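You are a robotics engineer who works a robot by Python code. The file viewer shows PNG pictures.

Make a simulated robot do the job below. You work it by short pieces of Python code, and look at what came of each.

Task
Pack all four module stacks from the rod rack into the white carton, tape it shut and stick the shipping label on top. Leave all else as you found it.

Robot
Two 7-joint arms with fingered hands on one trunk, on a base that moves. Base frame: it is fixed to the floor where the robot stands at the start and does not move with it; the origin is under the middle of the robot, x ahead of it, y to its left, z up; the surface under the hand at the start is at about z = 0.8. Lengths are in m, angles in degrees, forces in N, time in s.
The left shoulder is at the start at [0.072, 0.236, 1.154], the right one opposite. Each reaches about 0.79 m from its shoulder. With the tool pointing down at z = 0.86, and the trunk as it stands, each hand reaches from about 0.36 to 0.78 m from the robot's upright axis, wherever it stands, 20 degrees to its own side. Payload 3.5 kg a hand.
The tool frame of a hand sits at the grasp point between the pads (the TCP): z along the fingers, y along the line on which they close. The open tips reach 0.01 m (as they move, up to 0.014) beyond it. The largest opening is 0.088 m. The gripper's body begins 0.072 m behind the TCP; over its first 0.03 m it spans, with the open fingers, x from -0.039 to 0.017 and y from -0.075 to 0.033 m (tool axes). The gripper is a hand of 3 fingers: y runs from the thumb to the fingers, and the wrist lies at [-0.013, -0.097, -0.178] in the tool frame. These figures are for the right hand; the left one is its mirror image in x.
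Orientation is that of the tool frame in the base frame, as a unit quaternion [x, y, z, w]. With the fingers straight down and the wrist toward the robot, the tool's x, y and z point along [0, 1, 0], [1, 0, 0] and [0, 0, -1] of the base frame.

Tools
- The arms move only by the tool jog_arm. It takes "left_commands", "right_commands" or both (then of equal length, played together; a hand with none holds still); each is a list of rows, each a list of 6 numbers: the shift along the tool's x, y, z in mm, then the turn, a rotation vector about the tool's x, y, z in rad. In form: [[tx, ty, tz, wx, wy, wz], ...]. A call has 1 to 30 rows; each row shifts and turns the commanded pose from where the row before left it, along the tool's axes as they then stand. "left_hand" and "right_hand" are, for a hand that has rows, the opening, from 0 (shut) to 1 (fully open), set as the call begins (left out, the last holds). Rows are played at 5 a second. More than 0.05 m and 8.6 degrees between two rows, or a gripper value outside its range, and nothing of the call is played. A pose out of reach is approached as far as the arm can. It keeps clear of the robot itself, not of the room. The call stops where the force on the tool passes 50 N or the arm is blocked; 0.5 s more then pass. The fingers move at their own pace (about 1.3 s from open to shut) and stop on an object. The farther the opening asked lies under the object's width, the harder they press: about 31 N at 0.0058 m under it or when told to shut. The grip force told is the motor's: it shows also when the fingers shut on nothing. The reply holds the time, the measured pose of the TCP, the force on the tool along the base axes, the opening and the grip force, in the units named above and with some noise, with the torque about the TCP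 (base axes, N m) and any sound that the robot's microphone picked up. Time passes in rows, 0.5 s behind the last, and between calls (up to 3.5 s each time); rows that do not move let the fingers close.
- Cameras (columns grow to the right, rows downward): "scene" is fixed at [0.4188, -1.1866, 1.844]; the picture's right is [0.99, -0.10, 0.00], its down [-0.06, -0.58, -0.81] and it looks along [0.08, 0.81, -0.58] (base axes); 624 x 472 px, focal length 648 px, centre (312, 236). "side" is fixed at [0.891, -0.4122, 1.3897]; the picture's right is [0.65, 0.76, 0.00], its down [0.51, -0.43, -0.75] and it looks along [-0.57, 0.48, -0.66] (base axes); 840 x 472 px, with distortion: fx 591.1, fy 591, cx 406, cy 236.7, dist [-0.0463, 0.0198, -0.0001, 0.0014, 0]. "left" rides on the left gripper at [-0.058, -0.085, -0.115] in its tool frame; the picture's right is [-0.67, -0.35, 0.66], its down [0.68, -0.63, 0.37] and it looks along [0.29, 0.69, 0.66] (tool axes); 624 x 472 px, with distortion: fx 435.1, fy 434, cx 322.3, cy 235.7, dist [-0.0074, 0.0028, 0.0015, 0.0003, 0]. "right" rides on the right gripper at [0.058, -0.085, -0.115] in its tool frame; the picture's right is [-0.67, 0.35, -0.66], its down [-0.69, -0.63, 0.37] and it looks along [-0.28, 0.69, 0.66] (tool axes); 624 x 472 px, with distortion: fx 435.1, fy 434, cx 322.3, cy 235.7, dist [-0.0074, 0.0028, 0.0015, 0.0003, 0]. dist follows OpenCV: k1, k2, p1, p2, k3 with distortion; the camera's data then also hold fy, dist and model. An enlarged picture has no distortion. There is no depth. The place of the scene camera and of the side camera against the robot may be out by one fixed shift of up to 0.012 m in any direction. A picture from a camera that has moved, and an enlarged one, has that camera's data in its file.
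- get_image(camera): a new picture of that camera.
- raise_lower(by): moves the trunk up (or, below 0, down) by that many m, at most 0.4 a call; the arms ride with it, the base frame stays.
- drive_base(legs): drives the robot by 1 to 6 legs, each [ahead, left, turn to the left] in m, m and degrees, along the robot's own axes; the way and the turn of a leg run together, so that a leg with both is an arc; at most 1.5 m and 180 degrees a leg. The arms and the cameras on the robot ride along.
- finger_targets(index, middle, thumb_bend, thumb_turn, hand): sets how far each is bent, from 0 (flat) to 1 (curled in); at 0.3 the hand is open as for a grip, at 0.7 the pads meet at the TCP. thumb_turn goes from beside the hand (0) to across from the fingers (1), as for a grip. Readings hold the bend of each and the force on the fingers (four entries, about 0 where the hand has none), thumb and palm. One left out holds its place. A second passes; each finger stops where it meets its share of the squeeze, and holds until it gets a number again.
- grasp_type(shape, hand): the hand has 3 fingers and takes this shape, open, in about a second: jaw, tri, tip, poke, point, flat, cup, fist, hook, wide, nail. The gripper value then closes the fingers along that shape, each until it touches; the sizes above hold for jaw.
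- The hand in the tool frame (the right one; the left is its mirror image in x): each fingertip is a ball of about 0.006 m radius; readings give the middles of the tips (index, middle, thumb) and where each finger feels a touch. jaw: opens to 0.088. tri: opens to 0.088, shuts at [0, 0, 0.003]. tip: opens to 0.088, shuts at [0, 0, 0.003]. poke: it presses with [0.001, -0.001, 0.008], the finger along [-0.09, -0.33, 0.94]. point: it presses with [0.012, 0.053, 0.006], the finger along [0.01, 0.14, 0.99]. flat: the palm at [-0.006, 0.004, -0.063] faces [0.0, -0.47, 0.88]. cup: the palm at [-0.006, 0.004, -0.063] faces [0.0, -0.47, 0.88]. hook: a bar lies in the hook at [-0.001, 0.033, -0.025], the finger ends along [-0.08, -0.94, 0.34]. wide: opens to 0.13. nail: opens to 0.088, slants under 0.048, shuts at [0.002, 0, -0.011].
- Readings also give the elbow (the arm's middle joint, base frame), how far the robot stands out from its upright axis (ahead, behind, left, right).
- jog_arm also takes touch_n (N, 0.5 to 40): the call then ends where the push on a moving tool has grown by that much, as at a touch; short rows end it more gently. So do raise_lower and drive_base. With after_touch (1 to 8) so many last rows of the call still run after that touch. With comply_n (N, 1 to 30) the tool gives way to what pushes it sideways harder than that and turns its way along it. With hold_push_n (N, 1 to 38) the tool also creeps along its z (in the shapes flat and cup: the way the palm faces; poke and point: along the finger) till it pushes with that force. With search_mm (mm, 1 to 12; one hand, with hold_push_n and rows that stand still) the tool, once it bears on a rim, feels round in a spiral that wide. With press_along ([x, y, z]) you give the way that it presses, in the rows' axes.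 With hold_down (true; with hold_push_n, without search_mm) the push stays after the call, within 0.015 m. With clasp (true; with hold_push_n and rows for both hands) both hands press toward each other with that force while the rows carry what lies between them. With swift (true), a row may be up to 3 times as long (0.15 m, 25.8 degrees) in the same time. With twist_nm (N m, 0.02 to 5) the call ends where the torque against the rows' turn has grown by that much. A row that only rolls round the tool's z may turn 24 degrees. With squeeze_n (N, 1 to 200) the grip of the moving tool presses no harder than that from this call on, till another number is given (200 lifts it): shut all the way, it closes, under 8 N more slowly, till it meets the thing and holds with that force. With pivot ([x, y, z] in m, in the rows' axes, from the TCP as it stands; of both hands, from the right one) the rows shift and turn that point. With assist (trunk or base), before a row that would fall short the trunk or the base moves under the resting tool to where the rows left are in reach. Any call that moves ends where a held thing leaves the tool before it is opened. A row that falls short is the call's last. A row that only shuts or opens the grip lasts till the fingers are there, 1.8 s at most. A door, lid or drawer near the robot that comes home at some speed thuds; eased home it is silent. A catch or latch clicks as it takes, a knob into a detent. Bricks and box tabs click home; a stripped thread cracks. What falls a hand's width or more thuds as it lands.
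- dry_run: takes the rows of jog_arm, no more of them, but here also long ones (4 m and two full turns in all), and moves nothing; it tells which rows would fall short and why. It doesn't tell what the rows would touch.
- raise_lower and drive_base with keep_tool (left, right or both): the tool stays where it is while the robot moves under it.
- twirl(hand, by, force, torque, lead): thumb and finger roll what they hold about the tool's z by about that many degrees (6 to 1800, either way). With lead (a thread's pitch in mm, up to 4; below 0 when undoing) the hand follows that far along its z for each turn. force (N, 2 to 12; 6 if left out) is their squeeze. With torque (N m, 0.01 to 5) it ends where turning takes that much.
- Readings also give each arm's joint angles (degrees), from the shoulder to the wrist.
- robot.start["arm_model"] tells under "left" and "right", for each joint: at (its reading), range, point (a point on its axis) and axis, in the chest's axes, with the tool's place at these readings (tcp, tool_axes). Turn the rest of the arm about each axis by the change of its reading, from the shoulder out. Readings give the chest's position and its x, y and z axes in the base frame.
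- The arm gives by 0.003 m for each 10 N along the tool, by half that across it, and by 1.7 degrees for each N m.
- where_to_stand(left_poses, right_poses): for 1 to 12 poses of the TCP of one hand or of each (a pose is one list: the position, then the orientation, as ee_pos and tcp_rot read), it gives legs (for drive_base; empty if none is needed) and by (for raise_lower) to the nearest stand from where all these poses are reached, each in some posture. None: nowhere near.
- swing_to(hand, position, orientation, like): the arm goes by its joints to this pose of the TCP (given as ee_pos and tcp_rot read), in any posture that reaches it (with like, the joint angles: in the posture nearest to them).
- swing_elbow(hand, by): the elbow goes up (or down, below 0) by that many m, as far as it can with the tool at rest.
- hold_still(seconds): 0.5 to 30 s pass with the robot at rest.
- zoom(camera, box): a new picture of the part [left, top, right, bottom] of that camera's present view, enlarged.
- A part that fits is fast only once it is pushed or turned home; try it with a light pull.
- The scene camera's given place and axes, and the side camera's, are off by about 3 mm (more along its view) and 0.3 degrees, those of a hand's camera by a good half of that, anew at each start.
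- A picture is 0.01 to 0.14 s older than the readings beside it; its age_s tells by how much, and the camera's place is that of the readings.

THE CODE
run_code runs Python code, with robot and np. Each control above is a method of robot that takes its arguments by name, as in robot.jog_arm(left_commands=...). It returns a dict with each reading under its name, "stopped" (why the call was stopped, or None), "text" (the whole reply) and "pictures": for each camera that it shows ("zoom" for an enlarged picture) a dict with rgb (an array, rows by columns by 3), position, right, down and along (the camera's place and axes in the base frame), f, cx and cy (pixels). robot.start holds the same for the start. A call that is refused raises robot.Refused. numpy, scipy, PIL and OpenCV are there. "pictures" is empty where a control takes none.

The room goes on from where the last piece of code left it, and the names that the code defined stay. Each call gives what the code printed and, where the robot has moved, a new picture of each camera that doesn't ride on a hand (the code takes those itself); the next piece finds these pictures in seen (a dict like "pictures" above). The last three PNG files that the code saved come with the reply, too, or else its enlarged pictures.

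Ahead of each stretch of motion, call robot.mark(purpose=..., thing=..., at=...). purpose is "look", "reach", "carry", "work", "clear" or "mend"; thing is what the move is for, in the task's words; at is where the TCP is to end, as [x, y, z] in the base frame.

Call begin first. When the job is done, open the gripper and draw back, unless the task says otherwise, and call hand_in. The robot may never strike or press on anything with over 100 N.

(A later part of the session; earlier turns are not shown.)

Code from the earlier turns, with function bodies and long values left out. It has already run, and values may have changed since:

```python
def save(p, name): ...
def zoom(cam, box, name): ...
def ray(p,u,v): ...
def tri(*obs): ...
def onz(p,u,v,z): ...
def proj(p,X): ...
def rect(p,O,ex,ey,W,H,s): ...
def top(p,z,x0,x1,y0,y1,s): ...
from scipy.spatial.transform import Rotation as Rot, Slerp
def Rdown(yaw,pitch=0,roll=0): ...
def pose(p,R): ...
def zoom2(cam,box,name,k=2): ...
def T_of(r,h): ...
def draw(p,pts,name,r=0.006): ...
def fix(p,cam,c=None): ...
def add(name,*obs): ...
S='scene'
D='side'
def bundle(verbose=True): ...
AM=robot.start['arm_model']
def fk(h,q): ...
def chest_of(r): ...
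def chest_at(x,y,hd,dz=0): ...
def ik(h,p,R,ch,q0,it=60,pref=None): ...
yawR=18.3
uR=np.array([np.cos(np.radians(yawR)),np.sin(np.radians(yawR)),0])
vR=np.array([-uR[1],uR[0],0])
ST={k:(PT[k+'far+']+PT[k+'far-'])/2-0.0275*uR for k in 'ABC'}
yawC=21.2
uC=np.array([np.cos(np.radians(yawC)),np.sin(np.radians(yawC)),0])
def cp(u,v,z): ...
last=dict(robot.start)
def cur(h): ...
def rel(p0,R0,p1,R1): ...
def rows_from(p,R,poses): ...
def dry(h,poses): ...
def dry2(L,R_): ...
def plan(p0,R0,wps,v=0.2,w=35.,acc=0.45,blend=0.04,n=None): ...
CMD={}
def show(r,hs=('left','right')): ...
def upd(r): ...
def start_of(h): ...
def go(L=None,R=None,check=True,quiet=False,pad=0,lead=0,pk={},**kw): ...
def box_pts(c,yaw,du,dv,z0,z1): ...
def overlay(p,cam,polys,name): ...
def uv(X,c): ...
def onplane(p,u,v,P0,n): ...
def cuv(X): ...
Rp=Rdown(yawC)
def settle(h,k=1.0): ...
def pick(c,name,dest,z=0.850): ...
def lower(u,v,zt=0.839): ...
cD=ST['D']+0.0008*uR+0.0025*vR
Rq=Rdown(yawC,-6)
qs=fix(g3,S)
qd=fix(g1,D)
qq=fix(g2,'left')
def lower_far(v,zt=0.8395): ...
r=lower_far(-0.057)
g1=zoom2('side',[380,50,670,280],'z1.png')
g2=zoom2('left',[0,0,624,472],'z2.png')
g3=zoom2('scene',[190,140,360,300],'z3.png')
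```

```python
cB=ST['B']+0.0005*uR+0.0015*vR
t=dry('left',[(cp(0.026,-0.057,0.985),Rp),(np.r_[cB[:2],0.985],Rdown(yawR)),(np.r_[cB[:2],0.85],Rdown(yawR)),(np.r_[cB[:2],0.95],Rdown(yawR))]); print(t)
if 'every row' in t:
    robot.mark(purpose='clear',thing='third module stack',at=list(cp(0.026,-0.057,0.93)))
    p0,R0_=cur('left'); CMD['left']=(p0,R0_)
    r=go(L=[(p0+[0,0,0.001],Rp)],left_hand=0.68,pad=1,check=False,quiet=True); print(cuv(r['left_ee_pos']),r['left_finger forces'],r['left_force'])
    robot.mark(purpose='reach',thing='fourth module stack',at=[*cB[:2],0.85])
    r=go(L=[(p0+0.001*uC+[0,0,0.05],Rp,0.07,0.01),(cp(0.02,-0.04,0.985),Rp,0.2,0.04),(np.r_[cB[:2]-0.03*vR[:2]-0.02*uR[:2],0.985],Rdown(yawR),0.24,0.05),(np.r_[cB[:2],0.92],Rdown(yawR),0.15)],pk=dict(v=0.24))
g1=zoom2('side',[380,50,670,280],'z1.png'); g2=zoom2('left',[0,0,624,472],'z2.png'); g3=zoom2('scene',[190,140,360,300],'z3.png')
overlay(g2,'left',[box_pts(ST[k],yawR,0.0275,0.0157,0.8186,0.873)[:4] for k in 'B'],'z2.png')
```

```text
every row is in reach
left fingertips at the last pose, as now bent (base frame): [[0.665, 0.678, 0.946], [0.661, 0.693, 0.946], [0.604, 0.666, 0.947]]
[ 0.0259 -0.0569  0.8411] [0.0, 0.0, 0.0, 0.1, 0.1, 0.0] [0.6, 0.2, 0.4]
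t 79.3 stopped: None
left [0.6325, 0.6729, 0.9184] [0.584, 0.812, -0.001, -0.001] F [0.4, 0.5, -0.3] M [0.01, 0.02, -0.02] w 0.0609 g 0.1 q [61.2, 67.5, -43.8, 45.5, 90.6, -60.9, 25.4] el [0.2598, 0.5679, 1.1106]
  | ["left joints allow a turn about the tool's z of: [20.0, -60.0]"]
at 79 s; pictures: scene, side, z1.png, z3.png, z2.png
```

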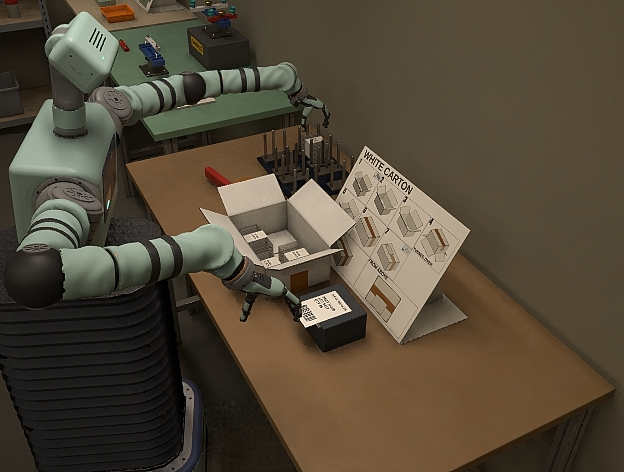

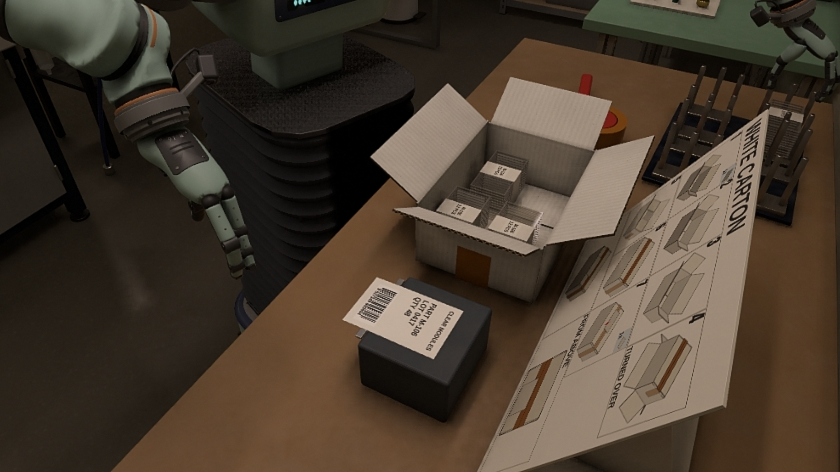

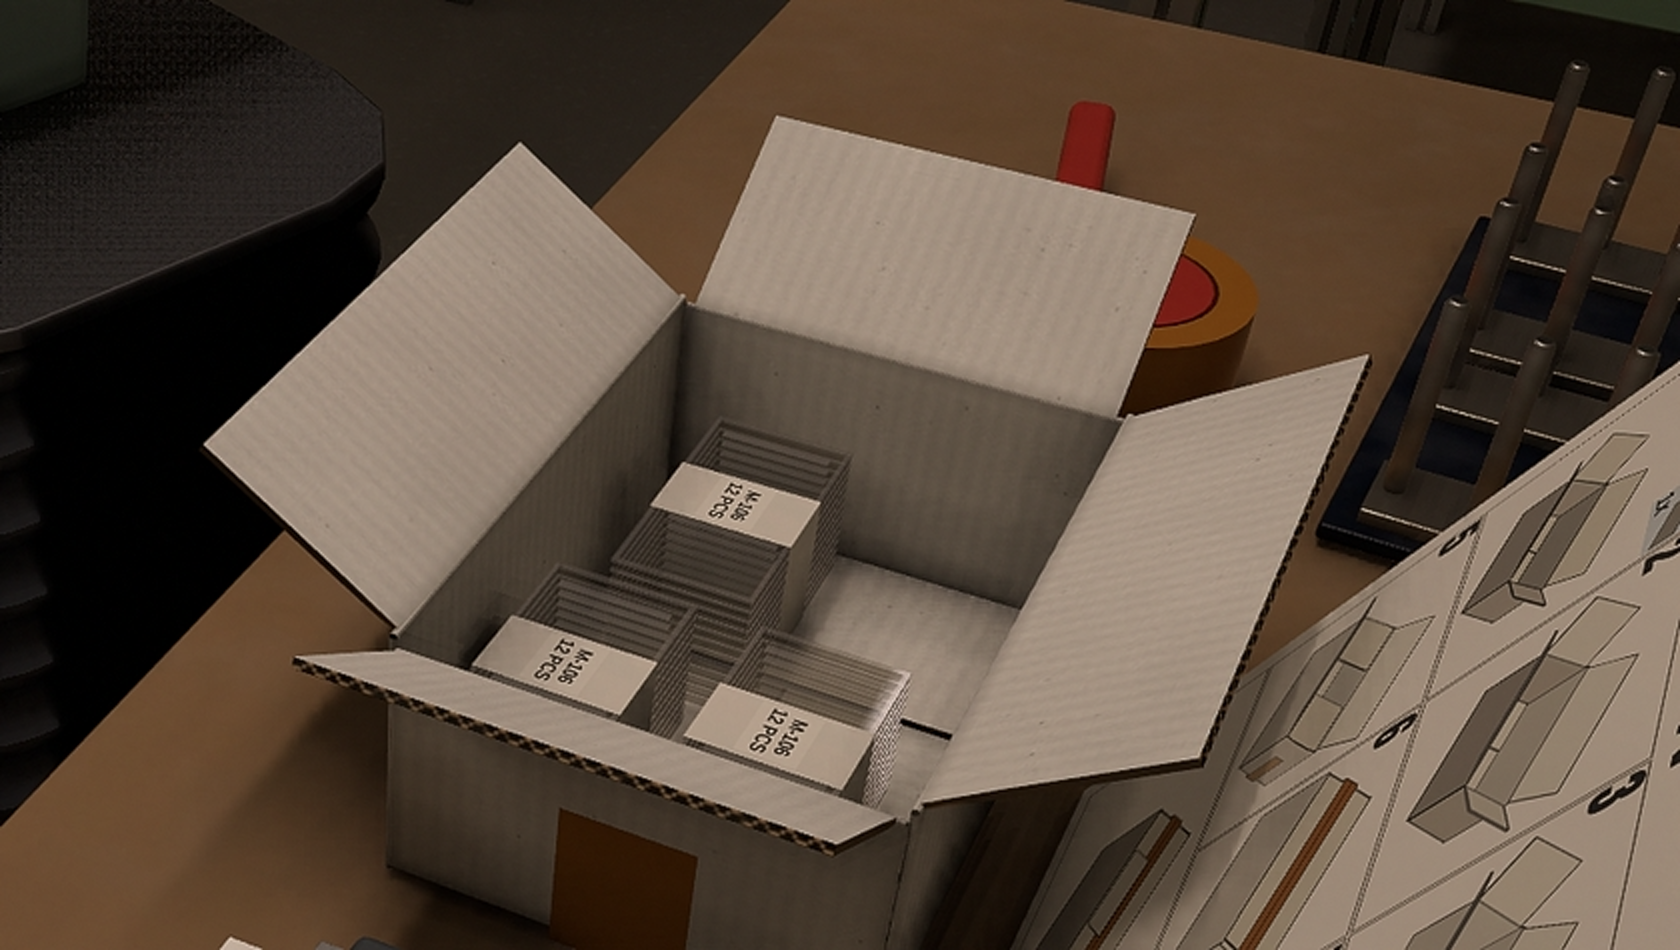

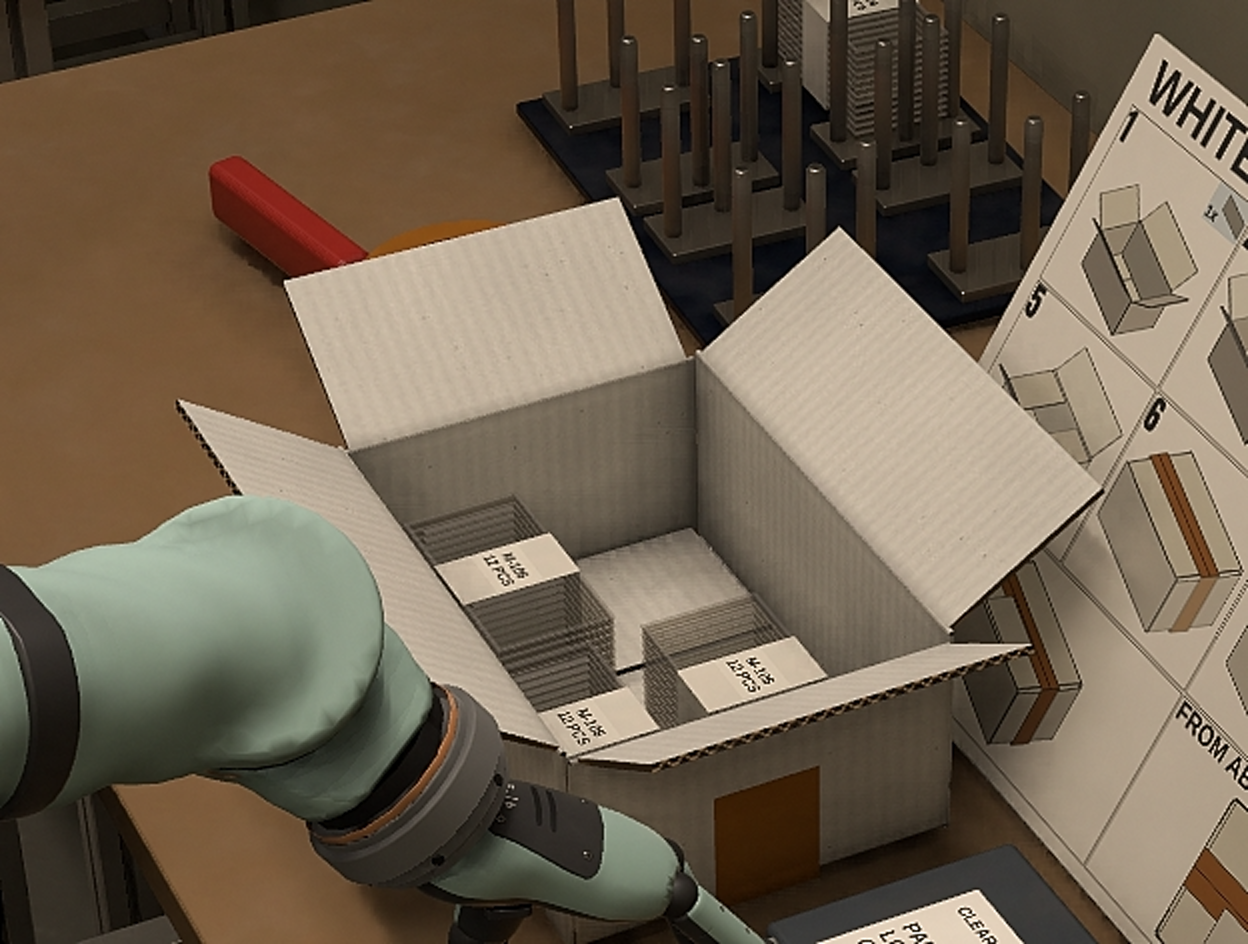

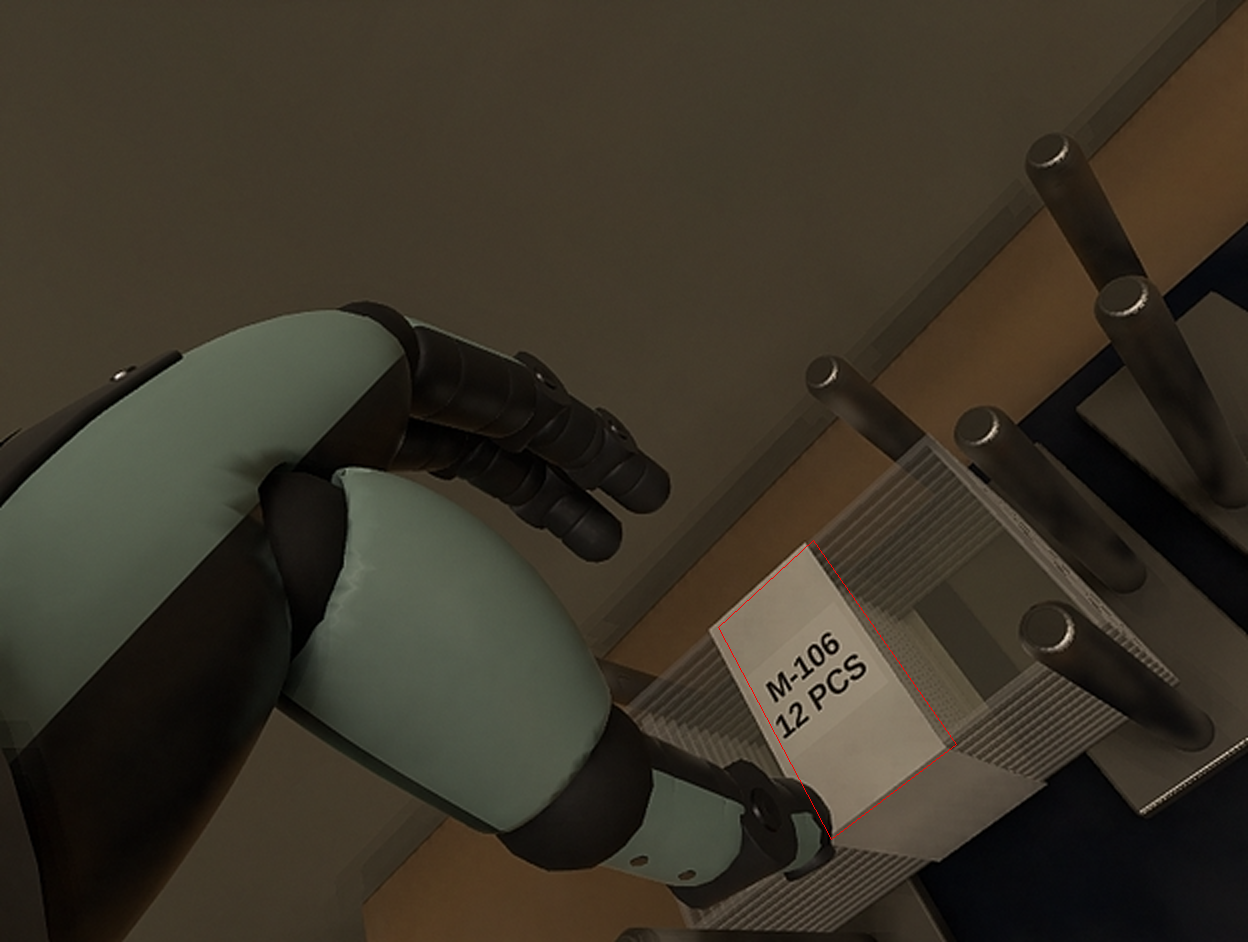

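```python
qs=fix(g3,S); qd=fix(g1,D)
print('s3 +v corners',cuv(tri((qs,643,627),(qd,766,628))[0]),cuv(tri((qs,753,593),(qd,910,671))[0]))
cB=ST['B']+0.0008*uR+0.002*vR
r=pick(cB,'fourth module stack',cp(0.026,0.058,0.84))
if not r['stopped']:
    p0,R0_=CMD['left']
    r=go(L=[(p0+[-0.02,-0.035,0.055],R0_,0.2,0.03),(cp(0.031,0.07,1.006),Rq,0.22,0.04),(cp(0.0315,0.058,0.945),Rq,0.12)])
g1=zoom2('side',[380,20,670,280],'z1.png'); g2=zoom2('left',[0,0,624,472],'z2.png'); g3=zoom2('scene',[190,140,360,300],'z3.png')
print(cuv(last['left_ee_pos']))
```

```text
s3 +v corners [ 0.0001 -0.0033  0.8601] [ 0.0523 -0.0038  0.8612]
at [ 0.0022 -0.0002  0.8488] [-0.3, 0.1, -1.0] None
grip 0.0441 [-0.5, -0.1, 0.5] [[-0.0056, 0.0309, 0.0027], [0.0091, 0.0308, 0.003], [-0.001, -0.0309, 0.0021]] [16.2, 9.4, 0.0, 0.1, 25.5, 0.1]
t 87.0 stopped: None
left [0.6333, 0.674, 0.9445] [0.584, 0.812, 0.0, 0.0] F [0.1, -0.2, -0.3] M [-0.04, 0.02, 0.03] w 0.0437 g 26.1 q [62.7, 68.4, -41.3, 46.3, 90.5, -65.2, 26.5] el [0.2587, 0.5733, 1.1221]
  | ["left joints allow a turn about the tool's z of: [20.0, -60.0]"]
[[-0.0056, 0.0309, 0.0027], [0.0091, 0.0308, 0.003], [-0.001, -0.0309, 0.0021]] [16.1, 9.5, 0.1, 0.1, 25.6, 0.0]
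t 91.0 stopped: None
left [0.4839, 0.2007, 0.9473] [0.564, 0.824, 0.044, 0.029] F [0.5, -0.5, -0.3] M [0.01, -0.02, 0.0] w 0.0429 g 26.4 q [84.9, 46.4, -75.1, 121.0, 90.2, -128.8, 156.4] el [0.3469, 0.456, 1.1393]
  | ["left joints allow a turn about the tool's z of: [190.0, -10.0]"]
[0.0316 0.0582 0.9473]
at 91 s; pictures: scene, side, z1.png, z2.png, z3.png
```

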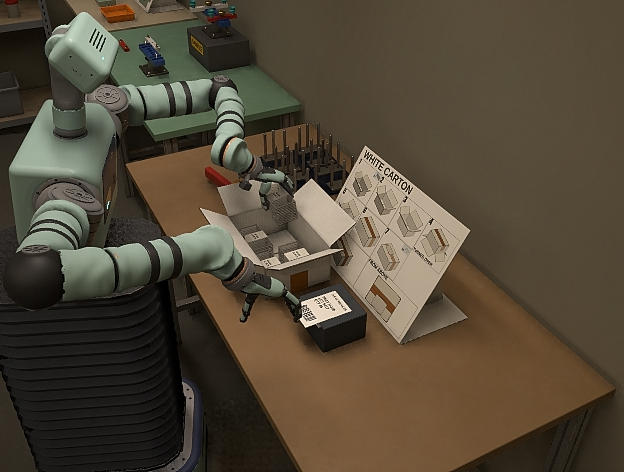

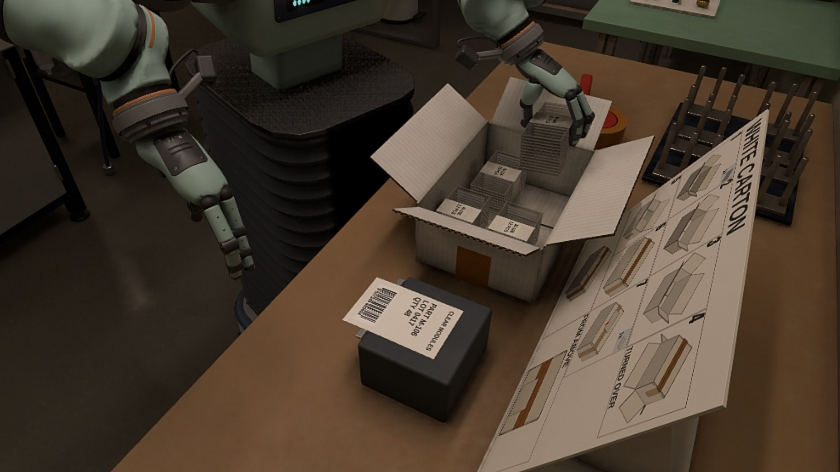

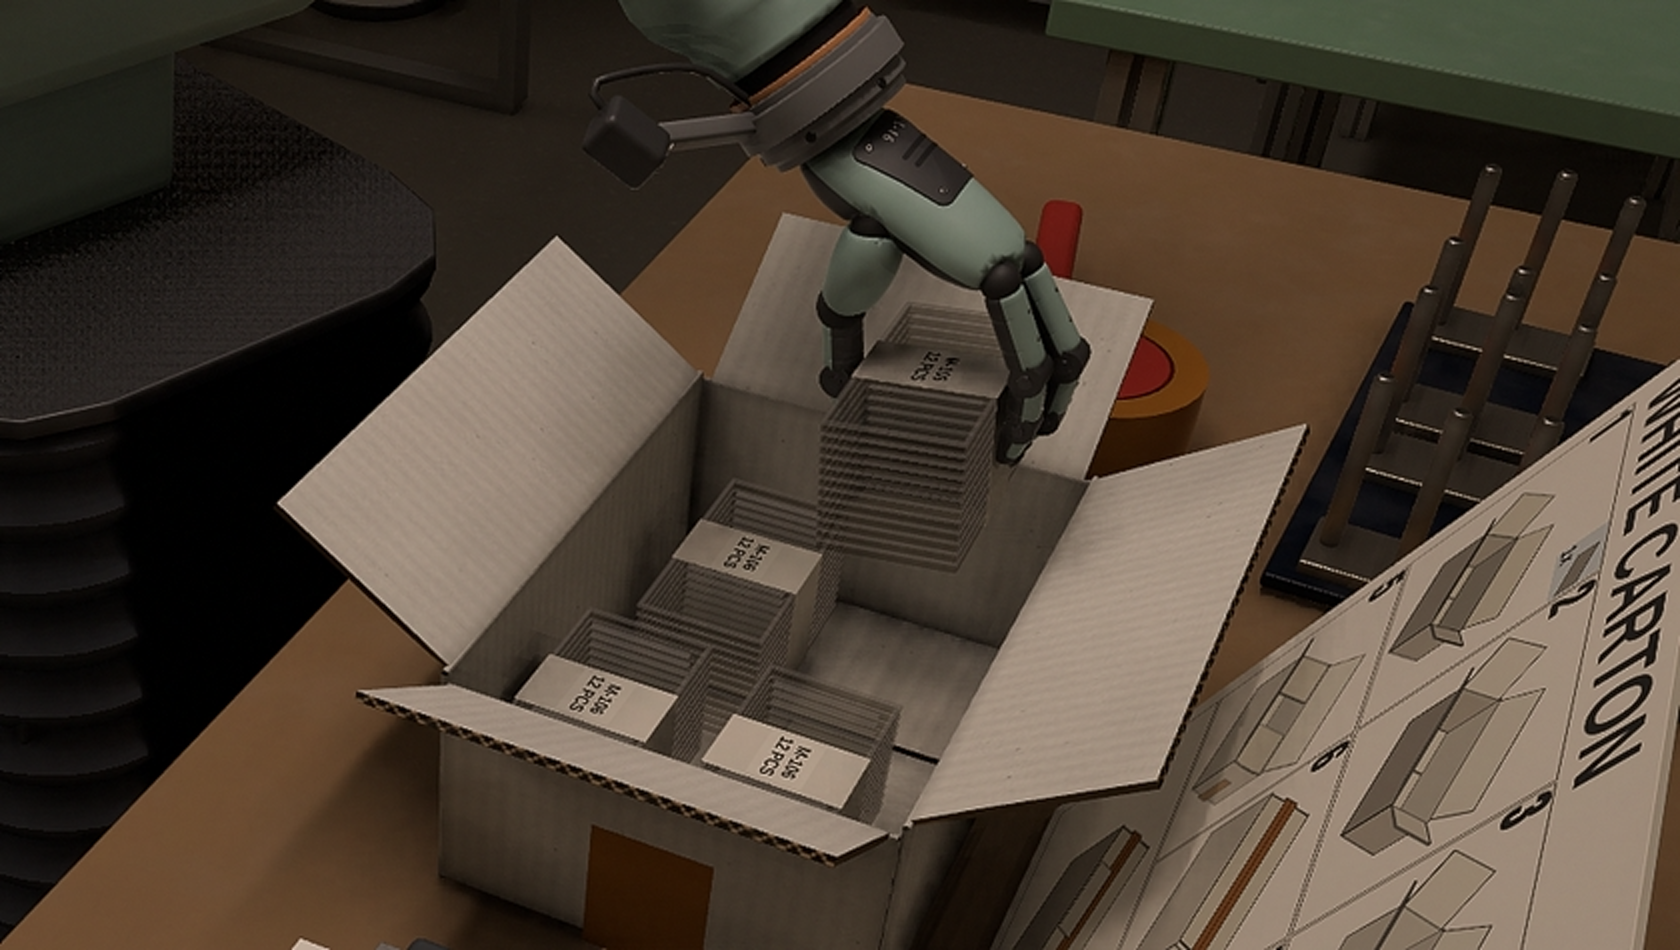

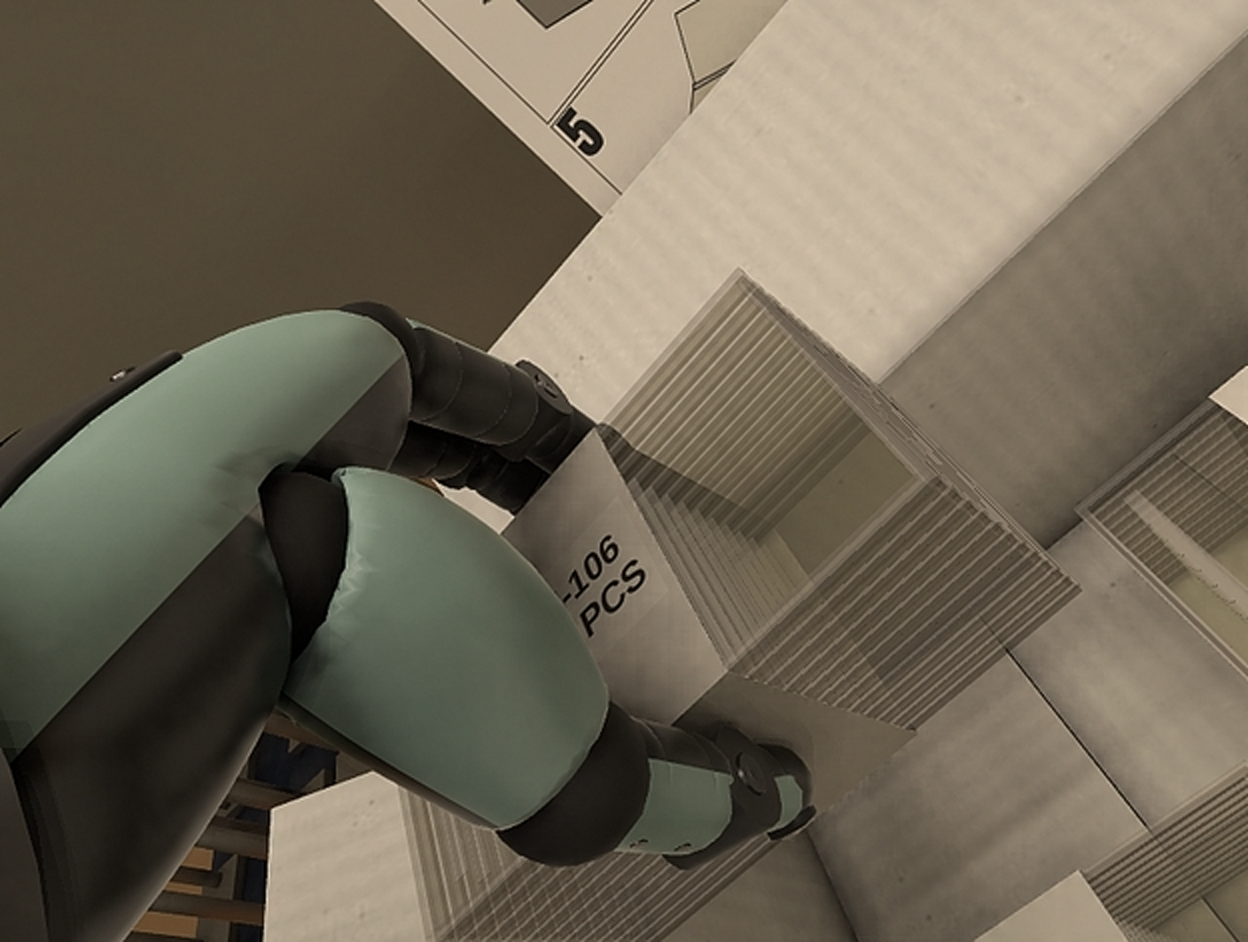

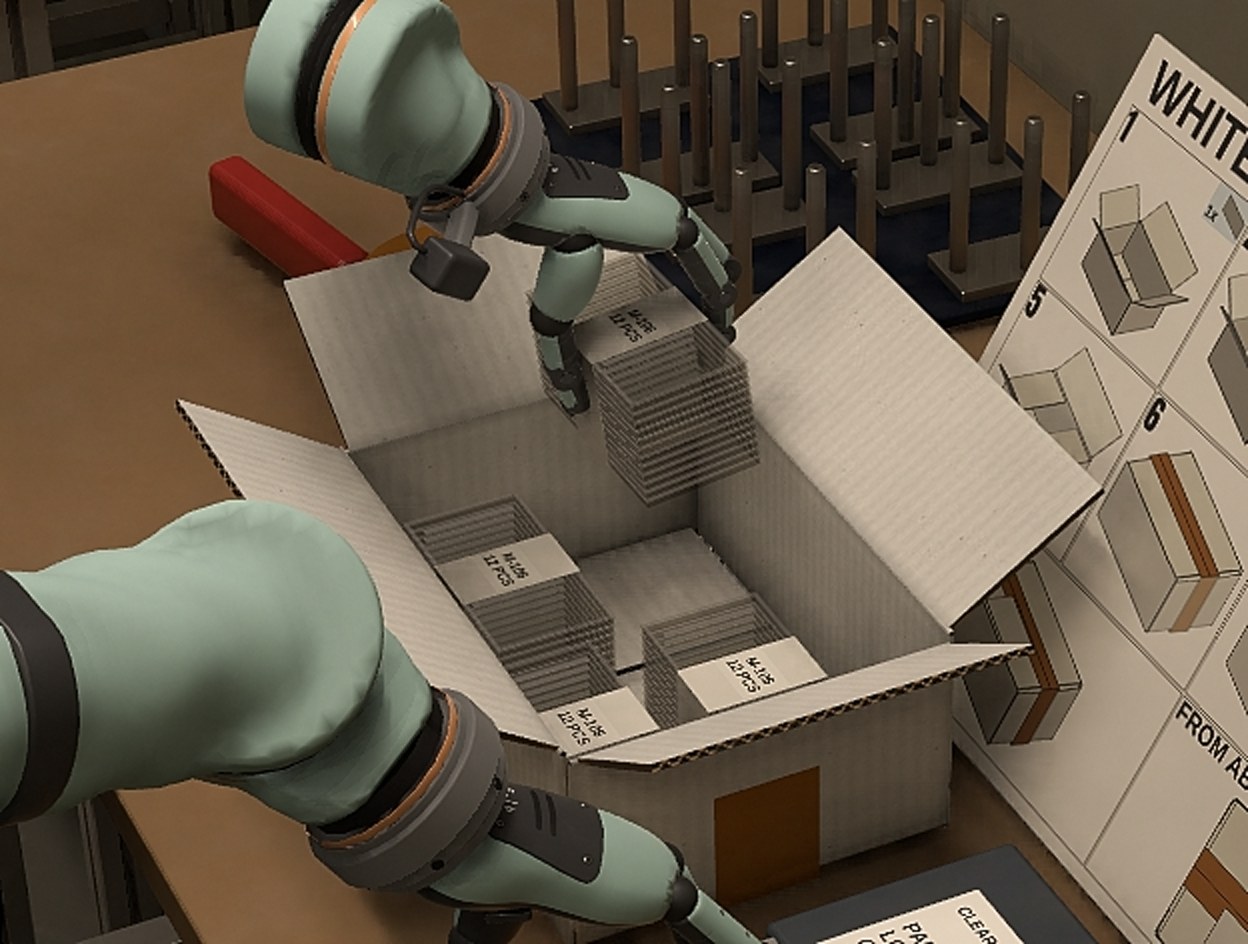

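```python
qs=fix(g3,S); qd=fix(g1,D)
for n,a,b in [('bot near',(646,507),(817,551)),('bot far',(760,463),(955,573))]:
    print(n,cuv(tri((qs,*a),(qd,*b))[0]))
r=lower_far(0.0575,0.838)
g1=zoom2('side',[380,50,670,280],'z1.png'); g3=zoom2('scene',[190,140,360,300],'z3.png')
```

```text
bot near [0.0077 0.0059 0.9132]
bot far [0.0606 0.0043 0.9211]
[0.0329 0.0572 0.8793] [0.8, 0.0, -1.2] None
[0.0278 0.0585 0.8384] [0.566, 0.824, -0.001, 0.0] [0.1, -0.6, -0.6] stopped in row 13 (left hand): the force on the tool changed by as much as was asked; the commanded pose now lies on the row's line, as far along as the tool got [16.1, 9.4, 0.0, 0.1, 25.5, 0.0]
at 96 s; pictures: scene, side, z1.png, z3.png
```

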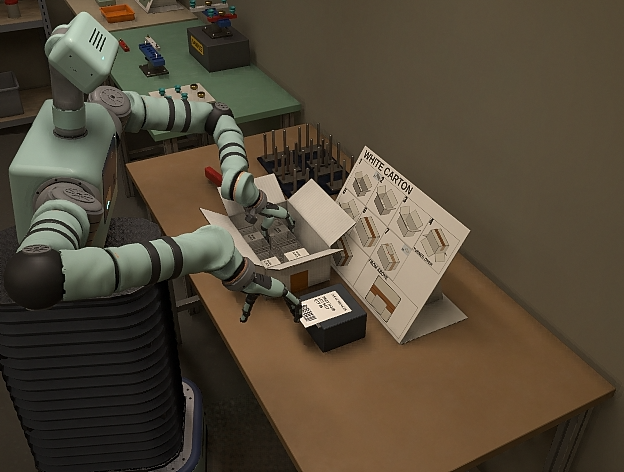

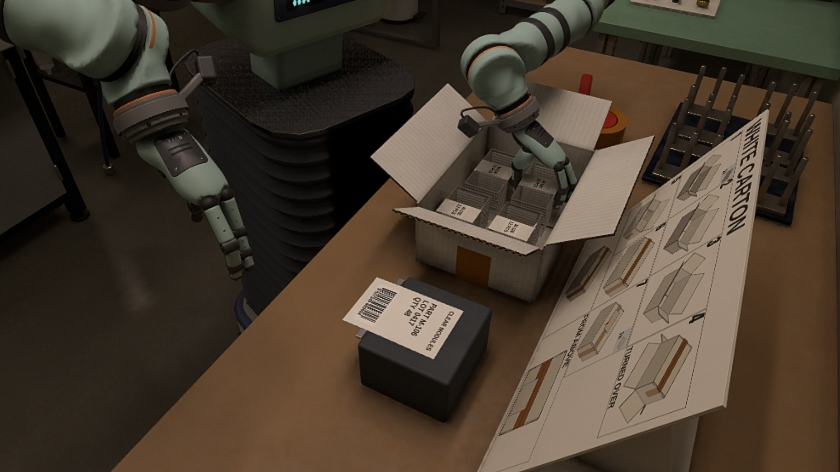

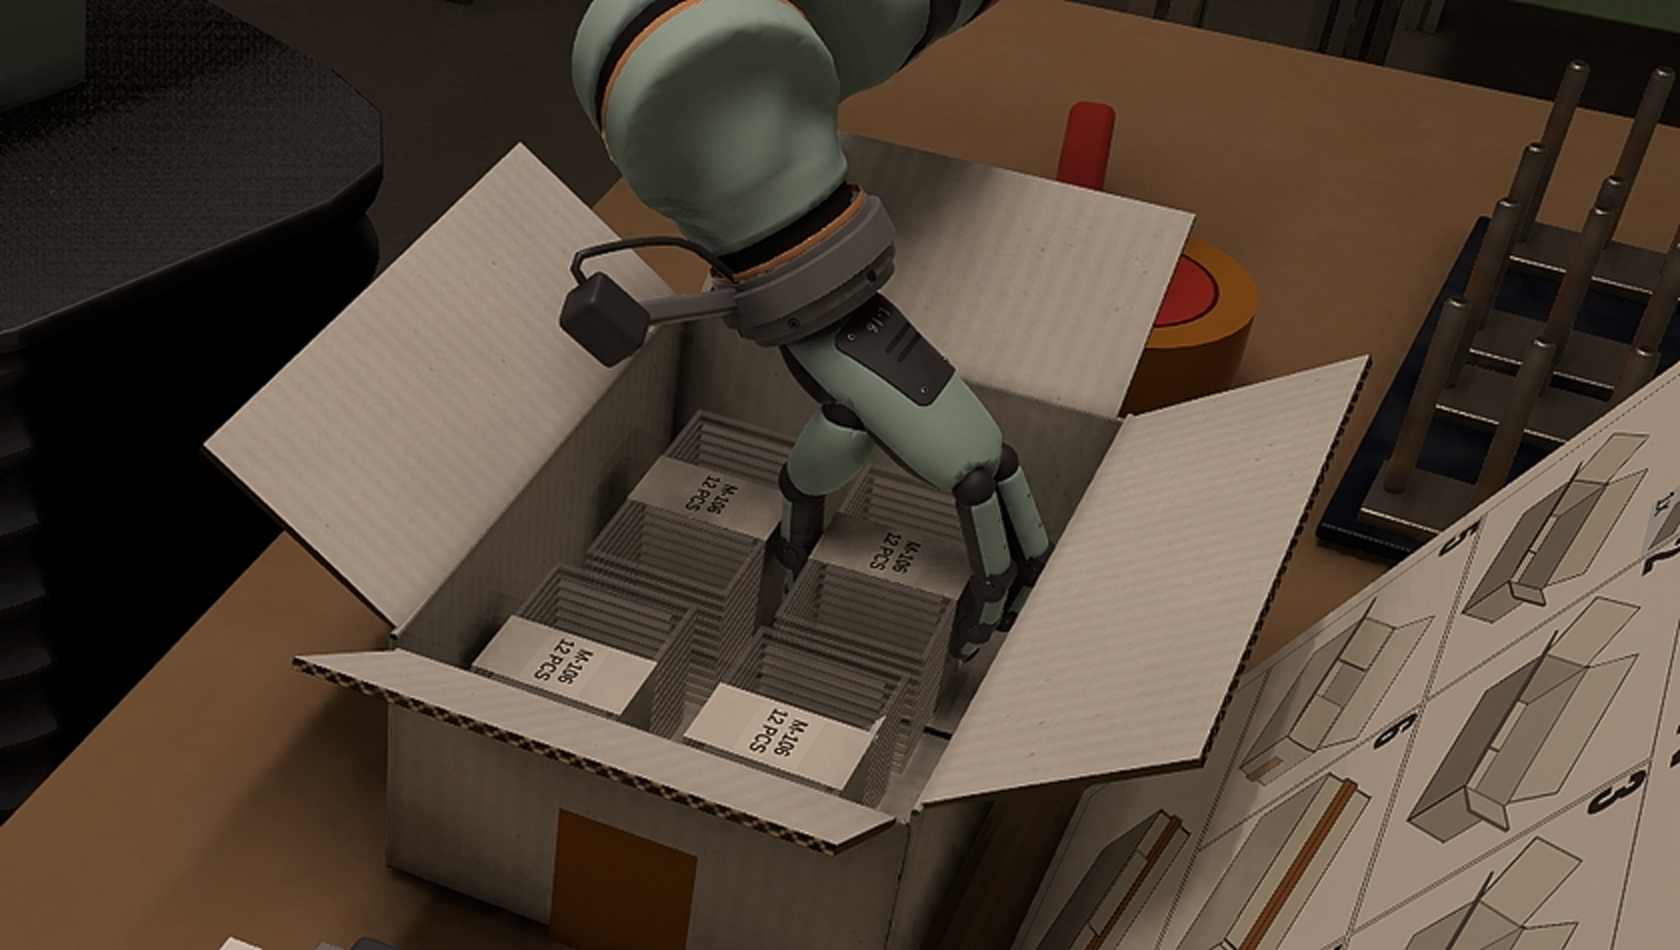

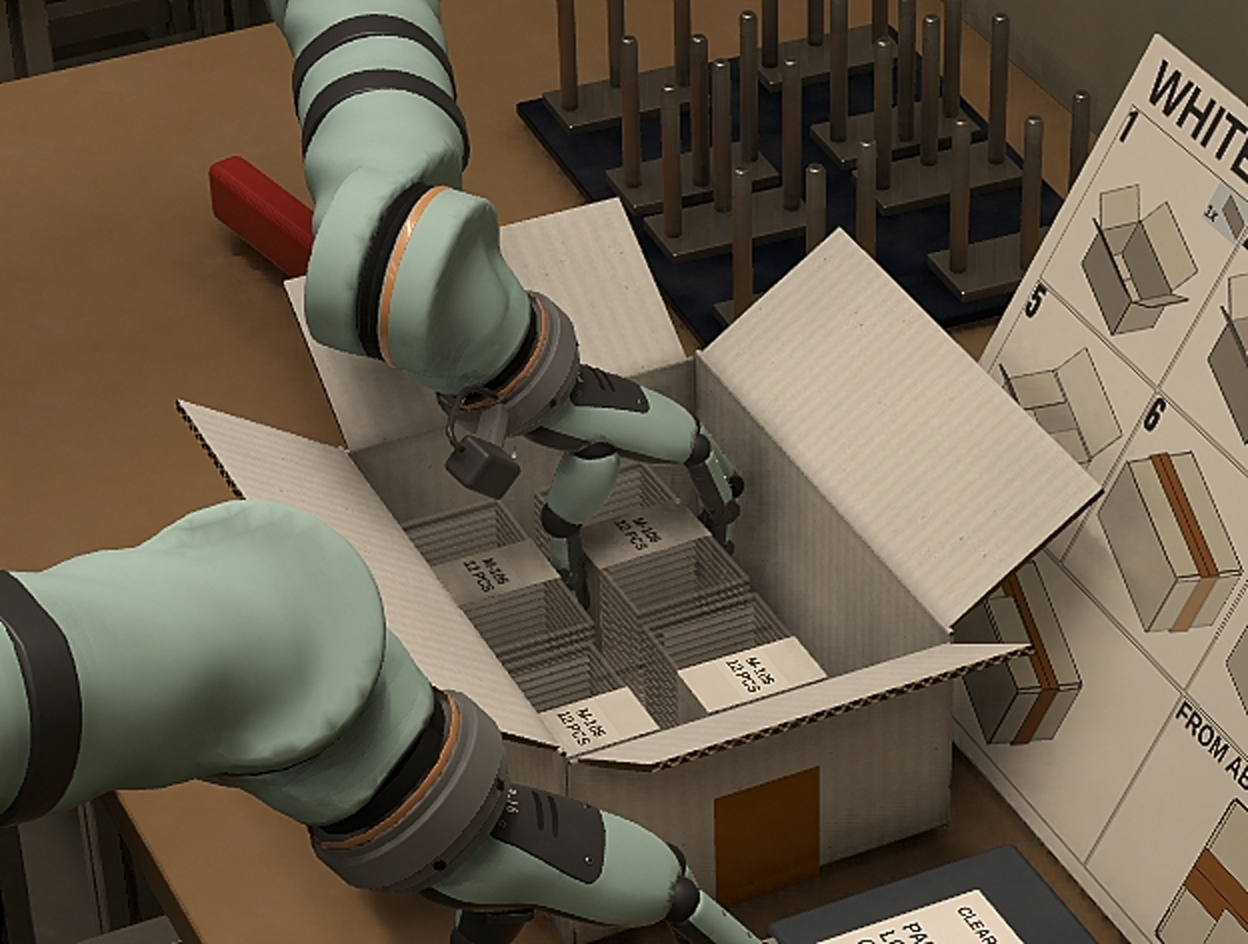

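```python
def at_tip(X,R,tip): return (np.array(X)-R@np.array(tip),R)
FT=np.array([0,0.089,-0.016])
def arc_short(sg,phi,r=0.06,o=0.009,u=0.0):
    a=np.radians(phi); return cp(u,sg*(0.119-r*np.cos(a)+o*np.sin(a)),0.902+r*np.sin(a)+o*np.cos(a))
for yl,yr in [(-60,100),(-60,85),(-45,70)]:
    RL_=Rdown(yl,5); RR_=Rdown(yr,5)
    L=[(cp(0.026,0.058,0.99),Rp)]+[at_tip(X,RL_,FT) for X in [cp(0,0.215,0.99),cp(0,0.2,0.925),arc_short(1,140),arc_short(1,90),arc_short(1,45),arc_short(1,-10)]]
    R_=[cur('right')]+[at_tip(X,RR_,FT) for X in [cp(0,-0.215,0.99),cp(0,-0.2,0.925),arc_short(-1,140),arc_short(-1,90),arc_short(-1,45),arc_short(-1,-10)]]
    print(yl,yr,dry2(L,R_))
```

```text
-60 100 right hand would fall short: row 2, 3, 4, 5, 6, 7 (row 2: joint 7 at its end (1 is at the shoulder); short by 0.139 m and 79.0 degrees; another posture of the arm reaches the last pose; with assist the robot looks for a place from which the rows are in reach)
left fingertips at the last pose, as now bent (base frame): [[0.42, 0.238, 0.886], [0.432, 0.245, 0.885], [0.392, 0.293, 0.893]]
right fingertips at the last pose, as now bent (base frame): [[0.499, 0.04, 0.887], [0.512, 0.043, 0.886], [0.521, -0.056, 0.896]]
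-60 85 right hand would fall short: row 2, 3, 4, 5, 6, 7 (row 2: joint 7 at its end (1 is at the shoulder); short by 0.118 m and 64.0 degrees; another posture of the arm reaches the last pose; with assist the robot looks for a place from which the rows are in reach)
left fingertips at the last pose, as now bent (base frame): [[0.42, 0.238, 0.886], [0.432, 0.245, 0.885], [0.392, 0.293, 0.893]]
right fingertips at the last pose, as now bent (base frame): [[0.488, 0.041, 0.887], [0.502, 0.041, 0.886], [0.484, -0.058, 0.896]]
-45 70 right hand would fall short: row 2, 3, 4, 5, 6, 7 (row 2: joint 7 at its end (1 is at the shoulder); short by 0.098 m and 46.0 degrees; another posture of the arm reaches the last pose; with assist the robot looks for a place from which the rows are in reach)
left fingertips at the last pose, as now bent (base frame): [[0.409, 0.227, 0.886], [0.418, 0.237, 0.885], [0.367, 0.273, 0.893]]
right fingertips at the last pose, as now bent (base frame): [[0.478, 0.044, 0.887], [0.491, 0.04, 0.886], [0.449, -0.05, 0.896]]
at 96 s; pictures: scene, side
```

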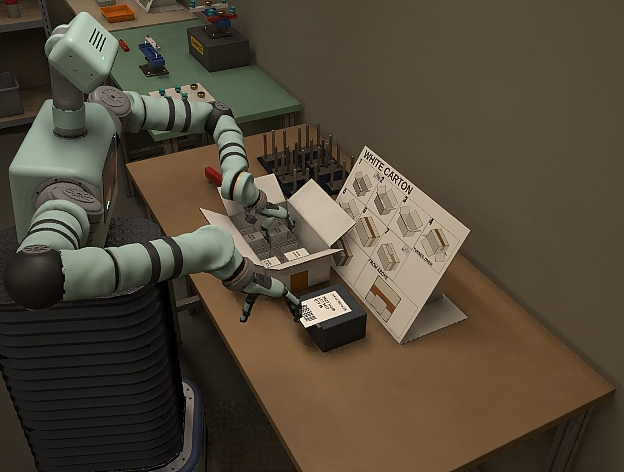

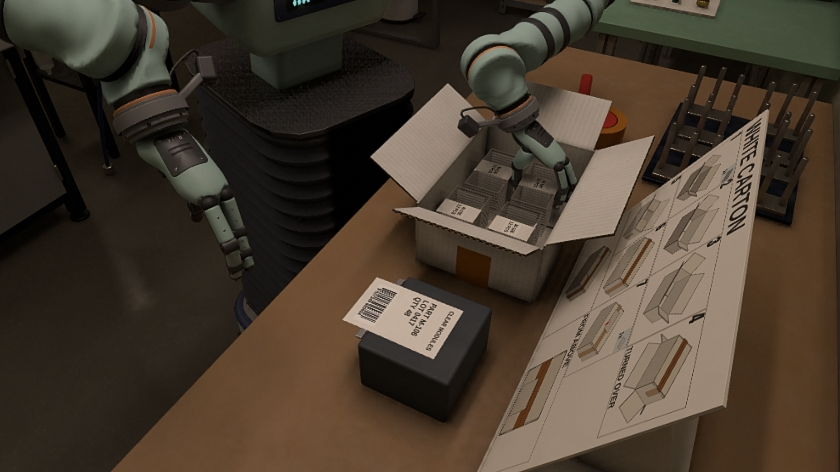

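```python
ch=chest_of(last)
qR=last['right_joint angles']; print(qR, AM['right']['range'])
def allik(h,p,R,ch,n=60,seed=0):
    rng=np.random.default_rng(seed); rg=np.array(AM[h]['range'],float); out=[]
    for i in range(n):
        q0=rg[:,0]+(rg[:,1]-rg[:,0])*rng.uniform(.1,.9,7); q0[:4]=np.array([70,60,-55,100])+rng.normal(0,18,4)
        q,e,el=ik(h,p,R,ch,q0,it=80)
        if e<1e-3: out.append((q,el))
    return out
def summ(h,p,R,ch,n=30):
    o=allik(h,p,R,ch,n)
    for sg in (1,-1):
        s=[a for a in o if a[0][5]*sg>0]; s.sort(key=lambda a:a[1][2])
        for a in ([s[0],s[len(s)//2],s[-1]] if s else []): print('   ',sg,a[0].round(0),a[1].round(2))
print('park'); summ('right',*cur('right'),ch)
for yr in (45,85):
  for X in [cp(0,-0.2,0.925),arc_short(-1,-10)]:
    print(yr,X); summ('right',*at_tip(X,Rdown(yr,5),FT),ch)
print('label -60'); summ('right',[0.51,-0.145,0.876],Rdown(21,-60),ch)
Rs=Rdown(21,-90)@Rot.from_euler('z',180,degrees=True).as_matrix()
print('label supinated'); summ('right',[0.51,-0.145,0.876],Rs,ch)
```

```text
[71.8, 110.2, -70.0, 129.3, -122.8, 54.7, -143.0] [[-66.0, 170.0], [-23.0, 147.0], [-147.0, 147.0], [2.0, 144.0], [-164.0, 164.0], [-164.0, 164.0], [-172.0, 172.0]]
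park
    1 [ 30.  32.  26. 127. 144. 161. 114.] [ 0.2  -0.3   0.92]
    1 [  90.  109.  -89.  129. -125.   55. -142.] [ 0.1  -0.43  1.25]
    1 [ -10.  145.   -8.  124. -110.   13. -111.] [ 0.14 -0.32  1.37]
    -1 [ 13.  90.   2. 126.  91. -79.  66.] [ 0.1  -0.44  1.15]
    -1 [ 50. 109. -47. 128.  87. -56.  66.] [ 0.1  -0.43  1.24]
    -1 [ 122.  109. -123.  128.   82.  -54.   67.] [ 0.1  -0.42  1.25]
45 [ 0.5478 -0.0515  0.925 ]
    1 [ 38.   8.  15. 112. 141. 157.  81.] [ 0.23 -0.17  0.9 ]
    1 [  55.   71.  -47.  113. -122.   70.  168.] [ 0.24 -0.39  1.1 ]
    1 [  58.   72.  -52.  113. -120.   67.  170.] [ 0.24 -0.39  1.11]
    -1 [  35.   30.   -1.  112.   95. -127.   32.] [ 0.23 -0.27  0.93]
    -1 [ 68.  76. -66. 113.  96. -58.  25.] [ 0.24 -0.39  1.15]
    -1 [ 80.  78. -80. 114.  96. -50.  24.] [ 0.25 -0.38  1.18]
45 [0.4966 0.0806 0.9004]
    1 [ 30.  -6.  -5. 120. 135. 147.  99.] [ 0.19 -0.09  0.87]
    1 [  93.   59.  -96.  122. -136.   52. -140.] [ 0.32 -0.31  1.19]
    1 [ 128.   42. -139.  121. -160.   20.  -76.] [ 0.33 -0.19  1.32]
    -1 [  38.   26.  -25.  121.   80. -119.   50.] [ 0.24 -0.24  0.92]
    -1 [ 78.  59. -77. 122.  75. -65.  62.] [ 0.31 -0.32  1.13]
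    -1 [ 132.   37. -145.  121.   10.  -18.  137.] [ 0.32 -0.16  1.33]
85 [ 0.5478 -0.0515  0.925 ]
    1 [ 51.  21.  11.  80. 162. 158.  45.] [ 0.29 -0.21  0.96]
    1 [ 88.  67. -89.  81. -68.  67.  94.] [ 0.3  -0.34  1.18]
    1 [ 115.   58. -137.   80.  -21.   53.   72.] [ 0.32 -0.28  1.27]
    -1 [  51.   22.   10.   80.  119. -155.    1.] [ 0.29 -0.22  0.96]
    -1 [ 64.  60. -49.  80. 131. -89. -31.] [ 0.29 -0.34  1.09]
    -1 [ 101.   65. -111.   81.  162.  -58.  -61.] [ 0.3  -0.32  1.22]
85 [0.4966 0.0806 0.9004]
    1 [ 44.   3.   4.  96. 150. 158.  56.] [ 0.26 -0.13  0.92]
    1 [ 100.   56. -105.   97.  -66.   41.  123.] [ 0.33 -0.29  1.21]
    1 [ 121.   44. -139.   96.   -3.   28.   82.] [ 0.34 -0.21  1.29]
    -1 [  44.   10.   -2.   96.  105. -145.    8.] [ 0.26 -0.16  0.92]
    -1 [ 83.  57. -82.  97. 122. -57. -22.] [ 0.32 -0.31  1.15]
    -1 [ 123.   42. -142.   96. -162.  -29.  -89.] [ 0.34 -0.2   1.29]
label -60
    1 [   6.   -9.   26.  109. -115.   55.   87.] [ 0.07 -0.11  0.84]
    1 [  1.  36. -12. 109.  26.   6.   5.] [ 0.05 -0.31  0.9 ]
    1 [  60.   73. -102.  110.   86.   79.  -55.] [ 0.23 -0.39  1.1 ]
    -1 [   0.   30.   -7.  109.  136.   -7. -103.] [ 0.04 -0.29  0.88]
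    -1 [   4.   46.  -21.  109. -100.  -16.  148.] [ 0.07 -0.35  0.93]
    -1 [  88.   59. -143.  109.  -24. -109. -167.] [ 0.31 -0.33  1.15]
label supinated
    1 [ 70.  79. -98. 124. 162.  43.  90.] [ 0.23 -0.4   1.15]
    1 [ 70.  79. -98. 124. 162.  43.  90.] [ 0.23 -0.4   1.15]
    1 [  77.   78. -107.  123.  158.   44.   96.] [ 0.24 -0.39  1.16]
    -1 [ 13. -11.  23. 122.  51. -97. 170.] [ 0.1  -0.09  0.85]
    -1 [ 37.  75. -58. 123.  23. -44. -99.] [ 0.18 -0.41  1.07]
    -1 [  99.   69. -136.  123.  -10.  -50.  -34.] [ 0.28 -0.35  1.21]
at 96 s; pictures: none, as the robot has not moved
```

```python
robot.mark(purpose='clear',thing='fourth module stack',at=list(cp(0.028,0.058,0.93)))
p0,R0_=cur('left'); CMD['left']=(p0,R0_)
r=go(L=[(p0+[0,0,0.001],Rp)],left_hand=0.68,pad=1,check=False,quiet=True); print(cuv(r['left_ee_pos']),r['left_finger forces'],r['left_force'])
robot.mark(purpose='reach',thing='left short flap of the carton',at=list(cp(0,0.24,0.905)))
r=go(L=[(p0+0.001*uC+[0,0,0.05],Rp,0.07,0.01),(cp(0.02,0.07,0.995),Rdown(10),0.2,0.04),(cp(0.0,0.29,0.995),Rdown(-58,5),0.2)],pk=dict(v=0.2,w=36))
g1=zoom2('side',[380,20,670,280],'z1.png'); g2=zoom2('left',[0,0,624,472],'z2.png'); g3=zoom2('scene',[190,140,360,300],'z3.png')
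```

```text
[0.0279 0.0568 0.8398] [0.0, 0.1, 0.0, 0.0, 0.2, 0.0] [0.3, 1.1, -0.9]
t 102.1 stopped: None
left [0.3694, 0.4058, 0.994] [0.96, 0.276, -0.012, -0.041] F [-0.1, -0.4, 0.1] M [-0.01, -0.02, -0.01] w 0.0611 g 0.0 q [34.7, 112.0, -30.8, 128.4, 135.1, -52.5, -16.8] el [0.0918, 0.6225, 1.2536]
  | ["left joints allow a turn about the tool's z of: [60.0, -120.0]"]
at 102 s; pictures: scene, side, z1.png, z2.png, z3.png
```

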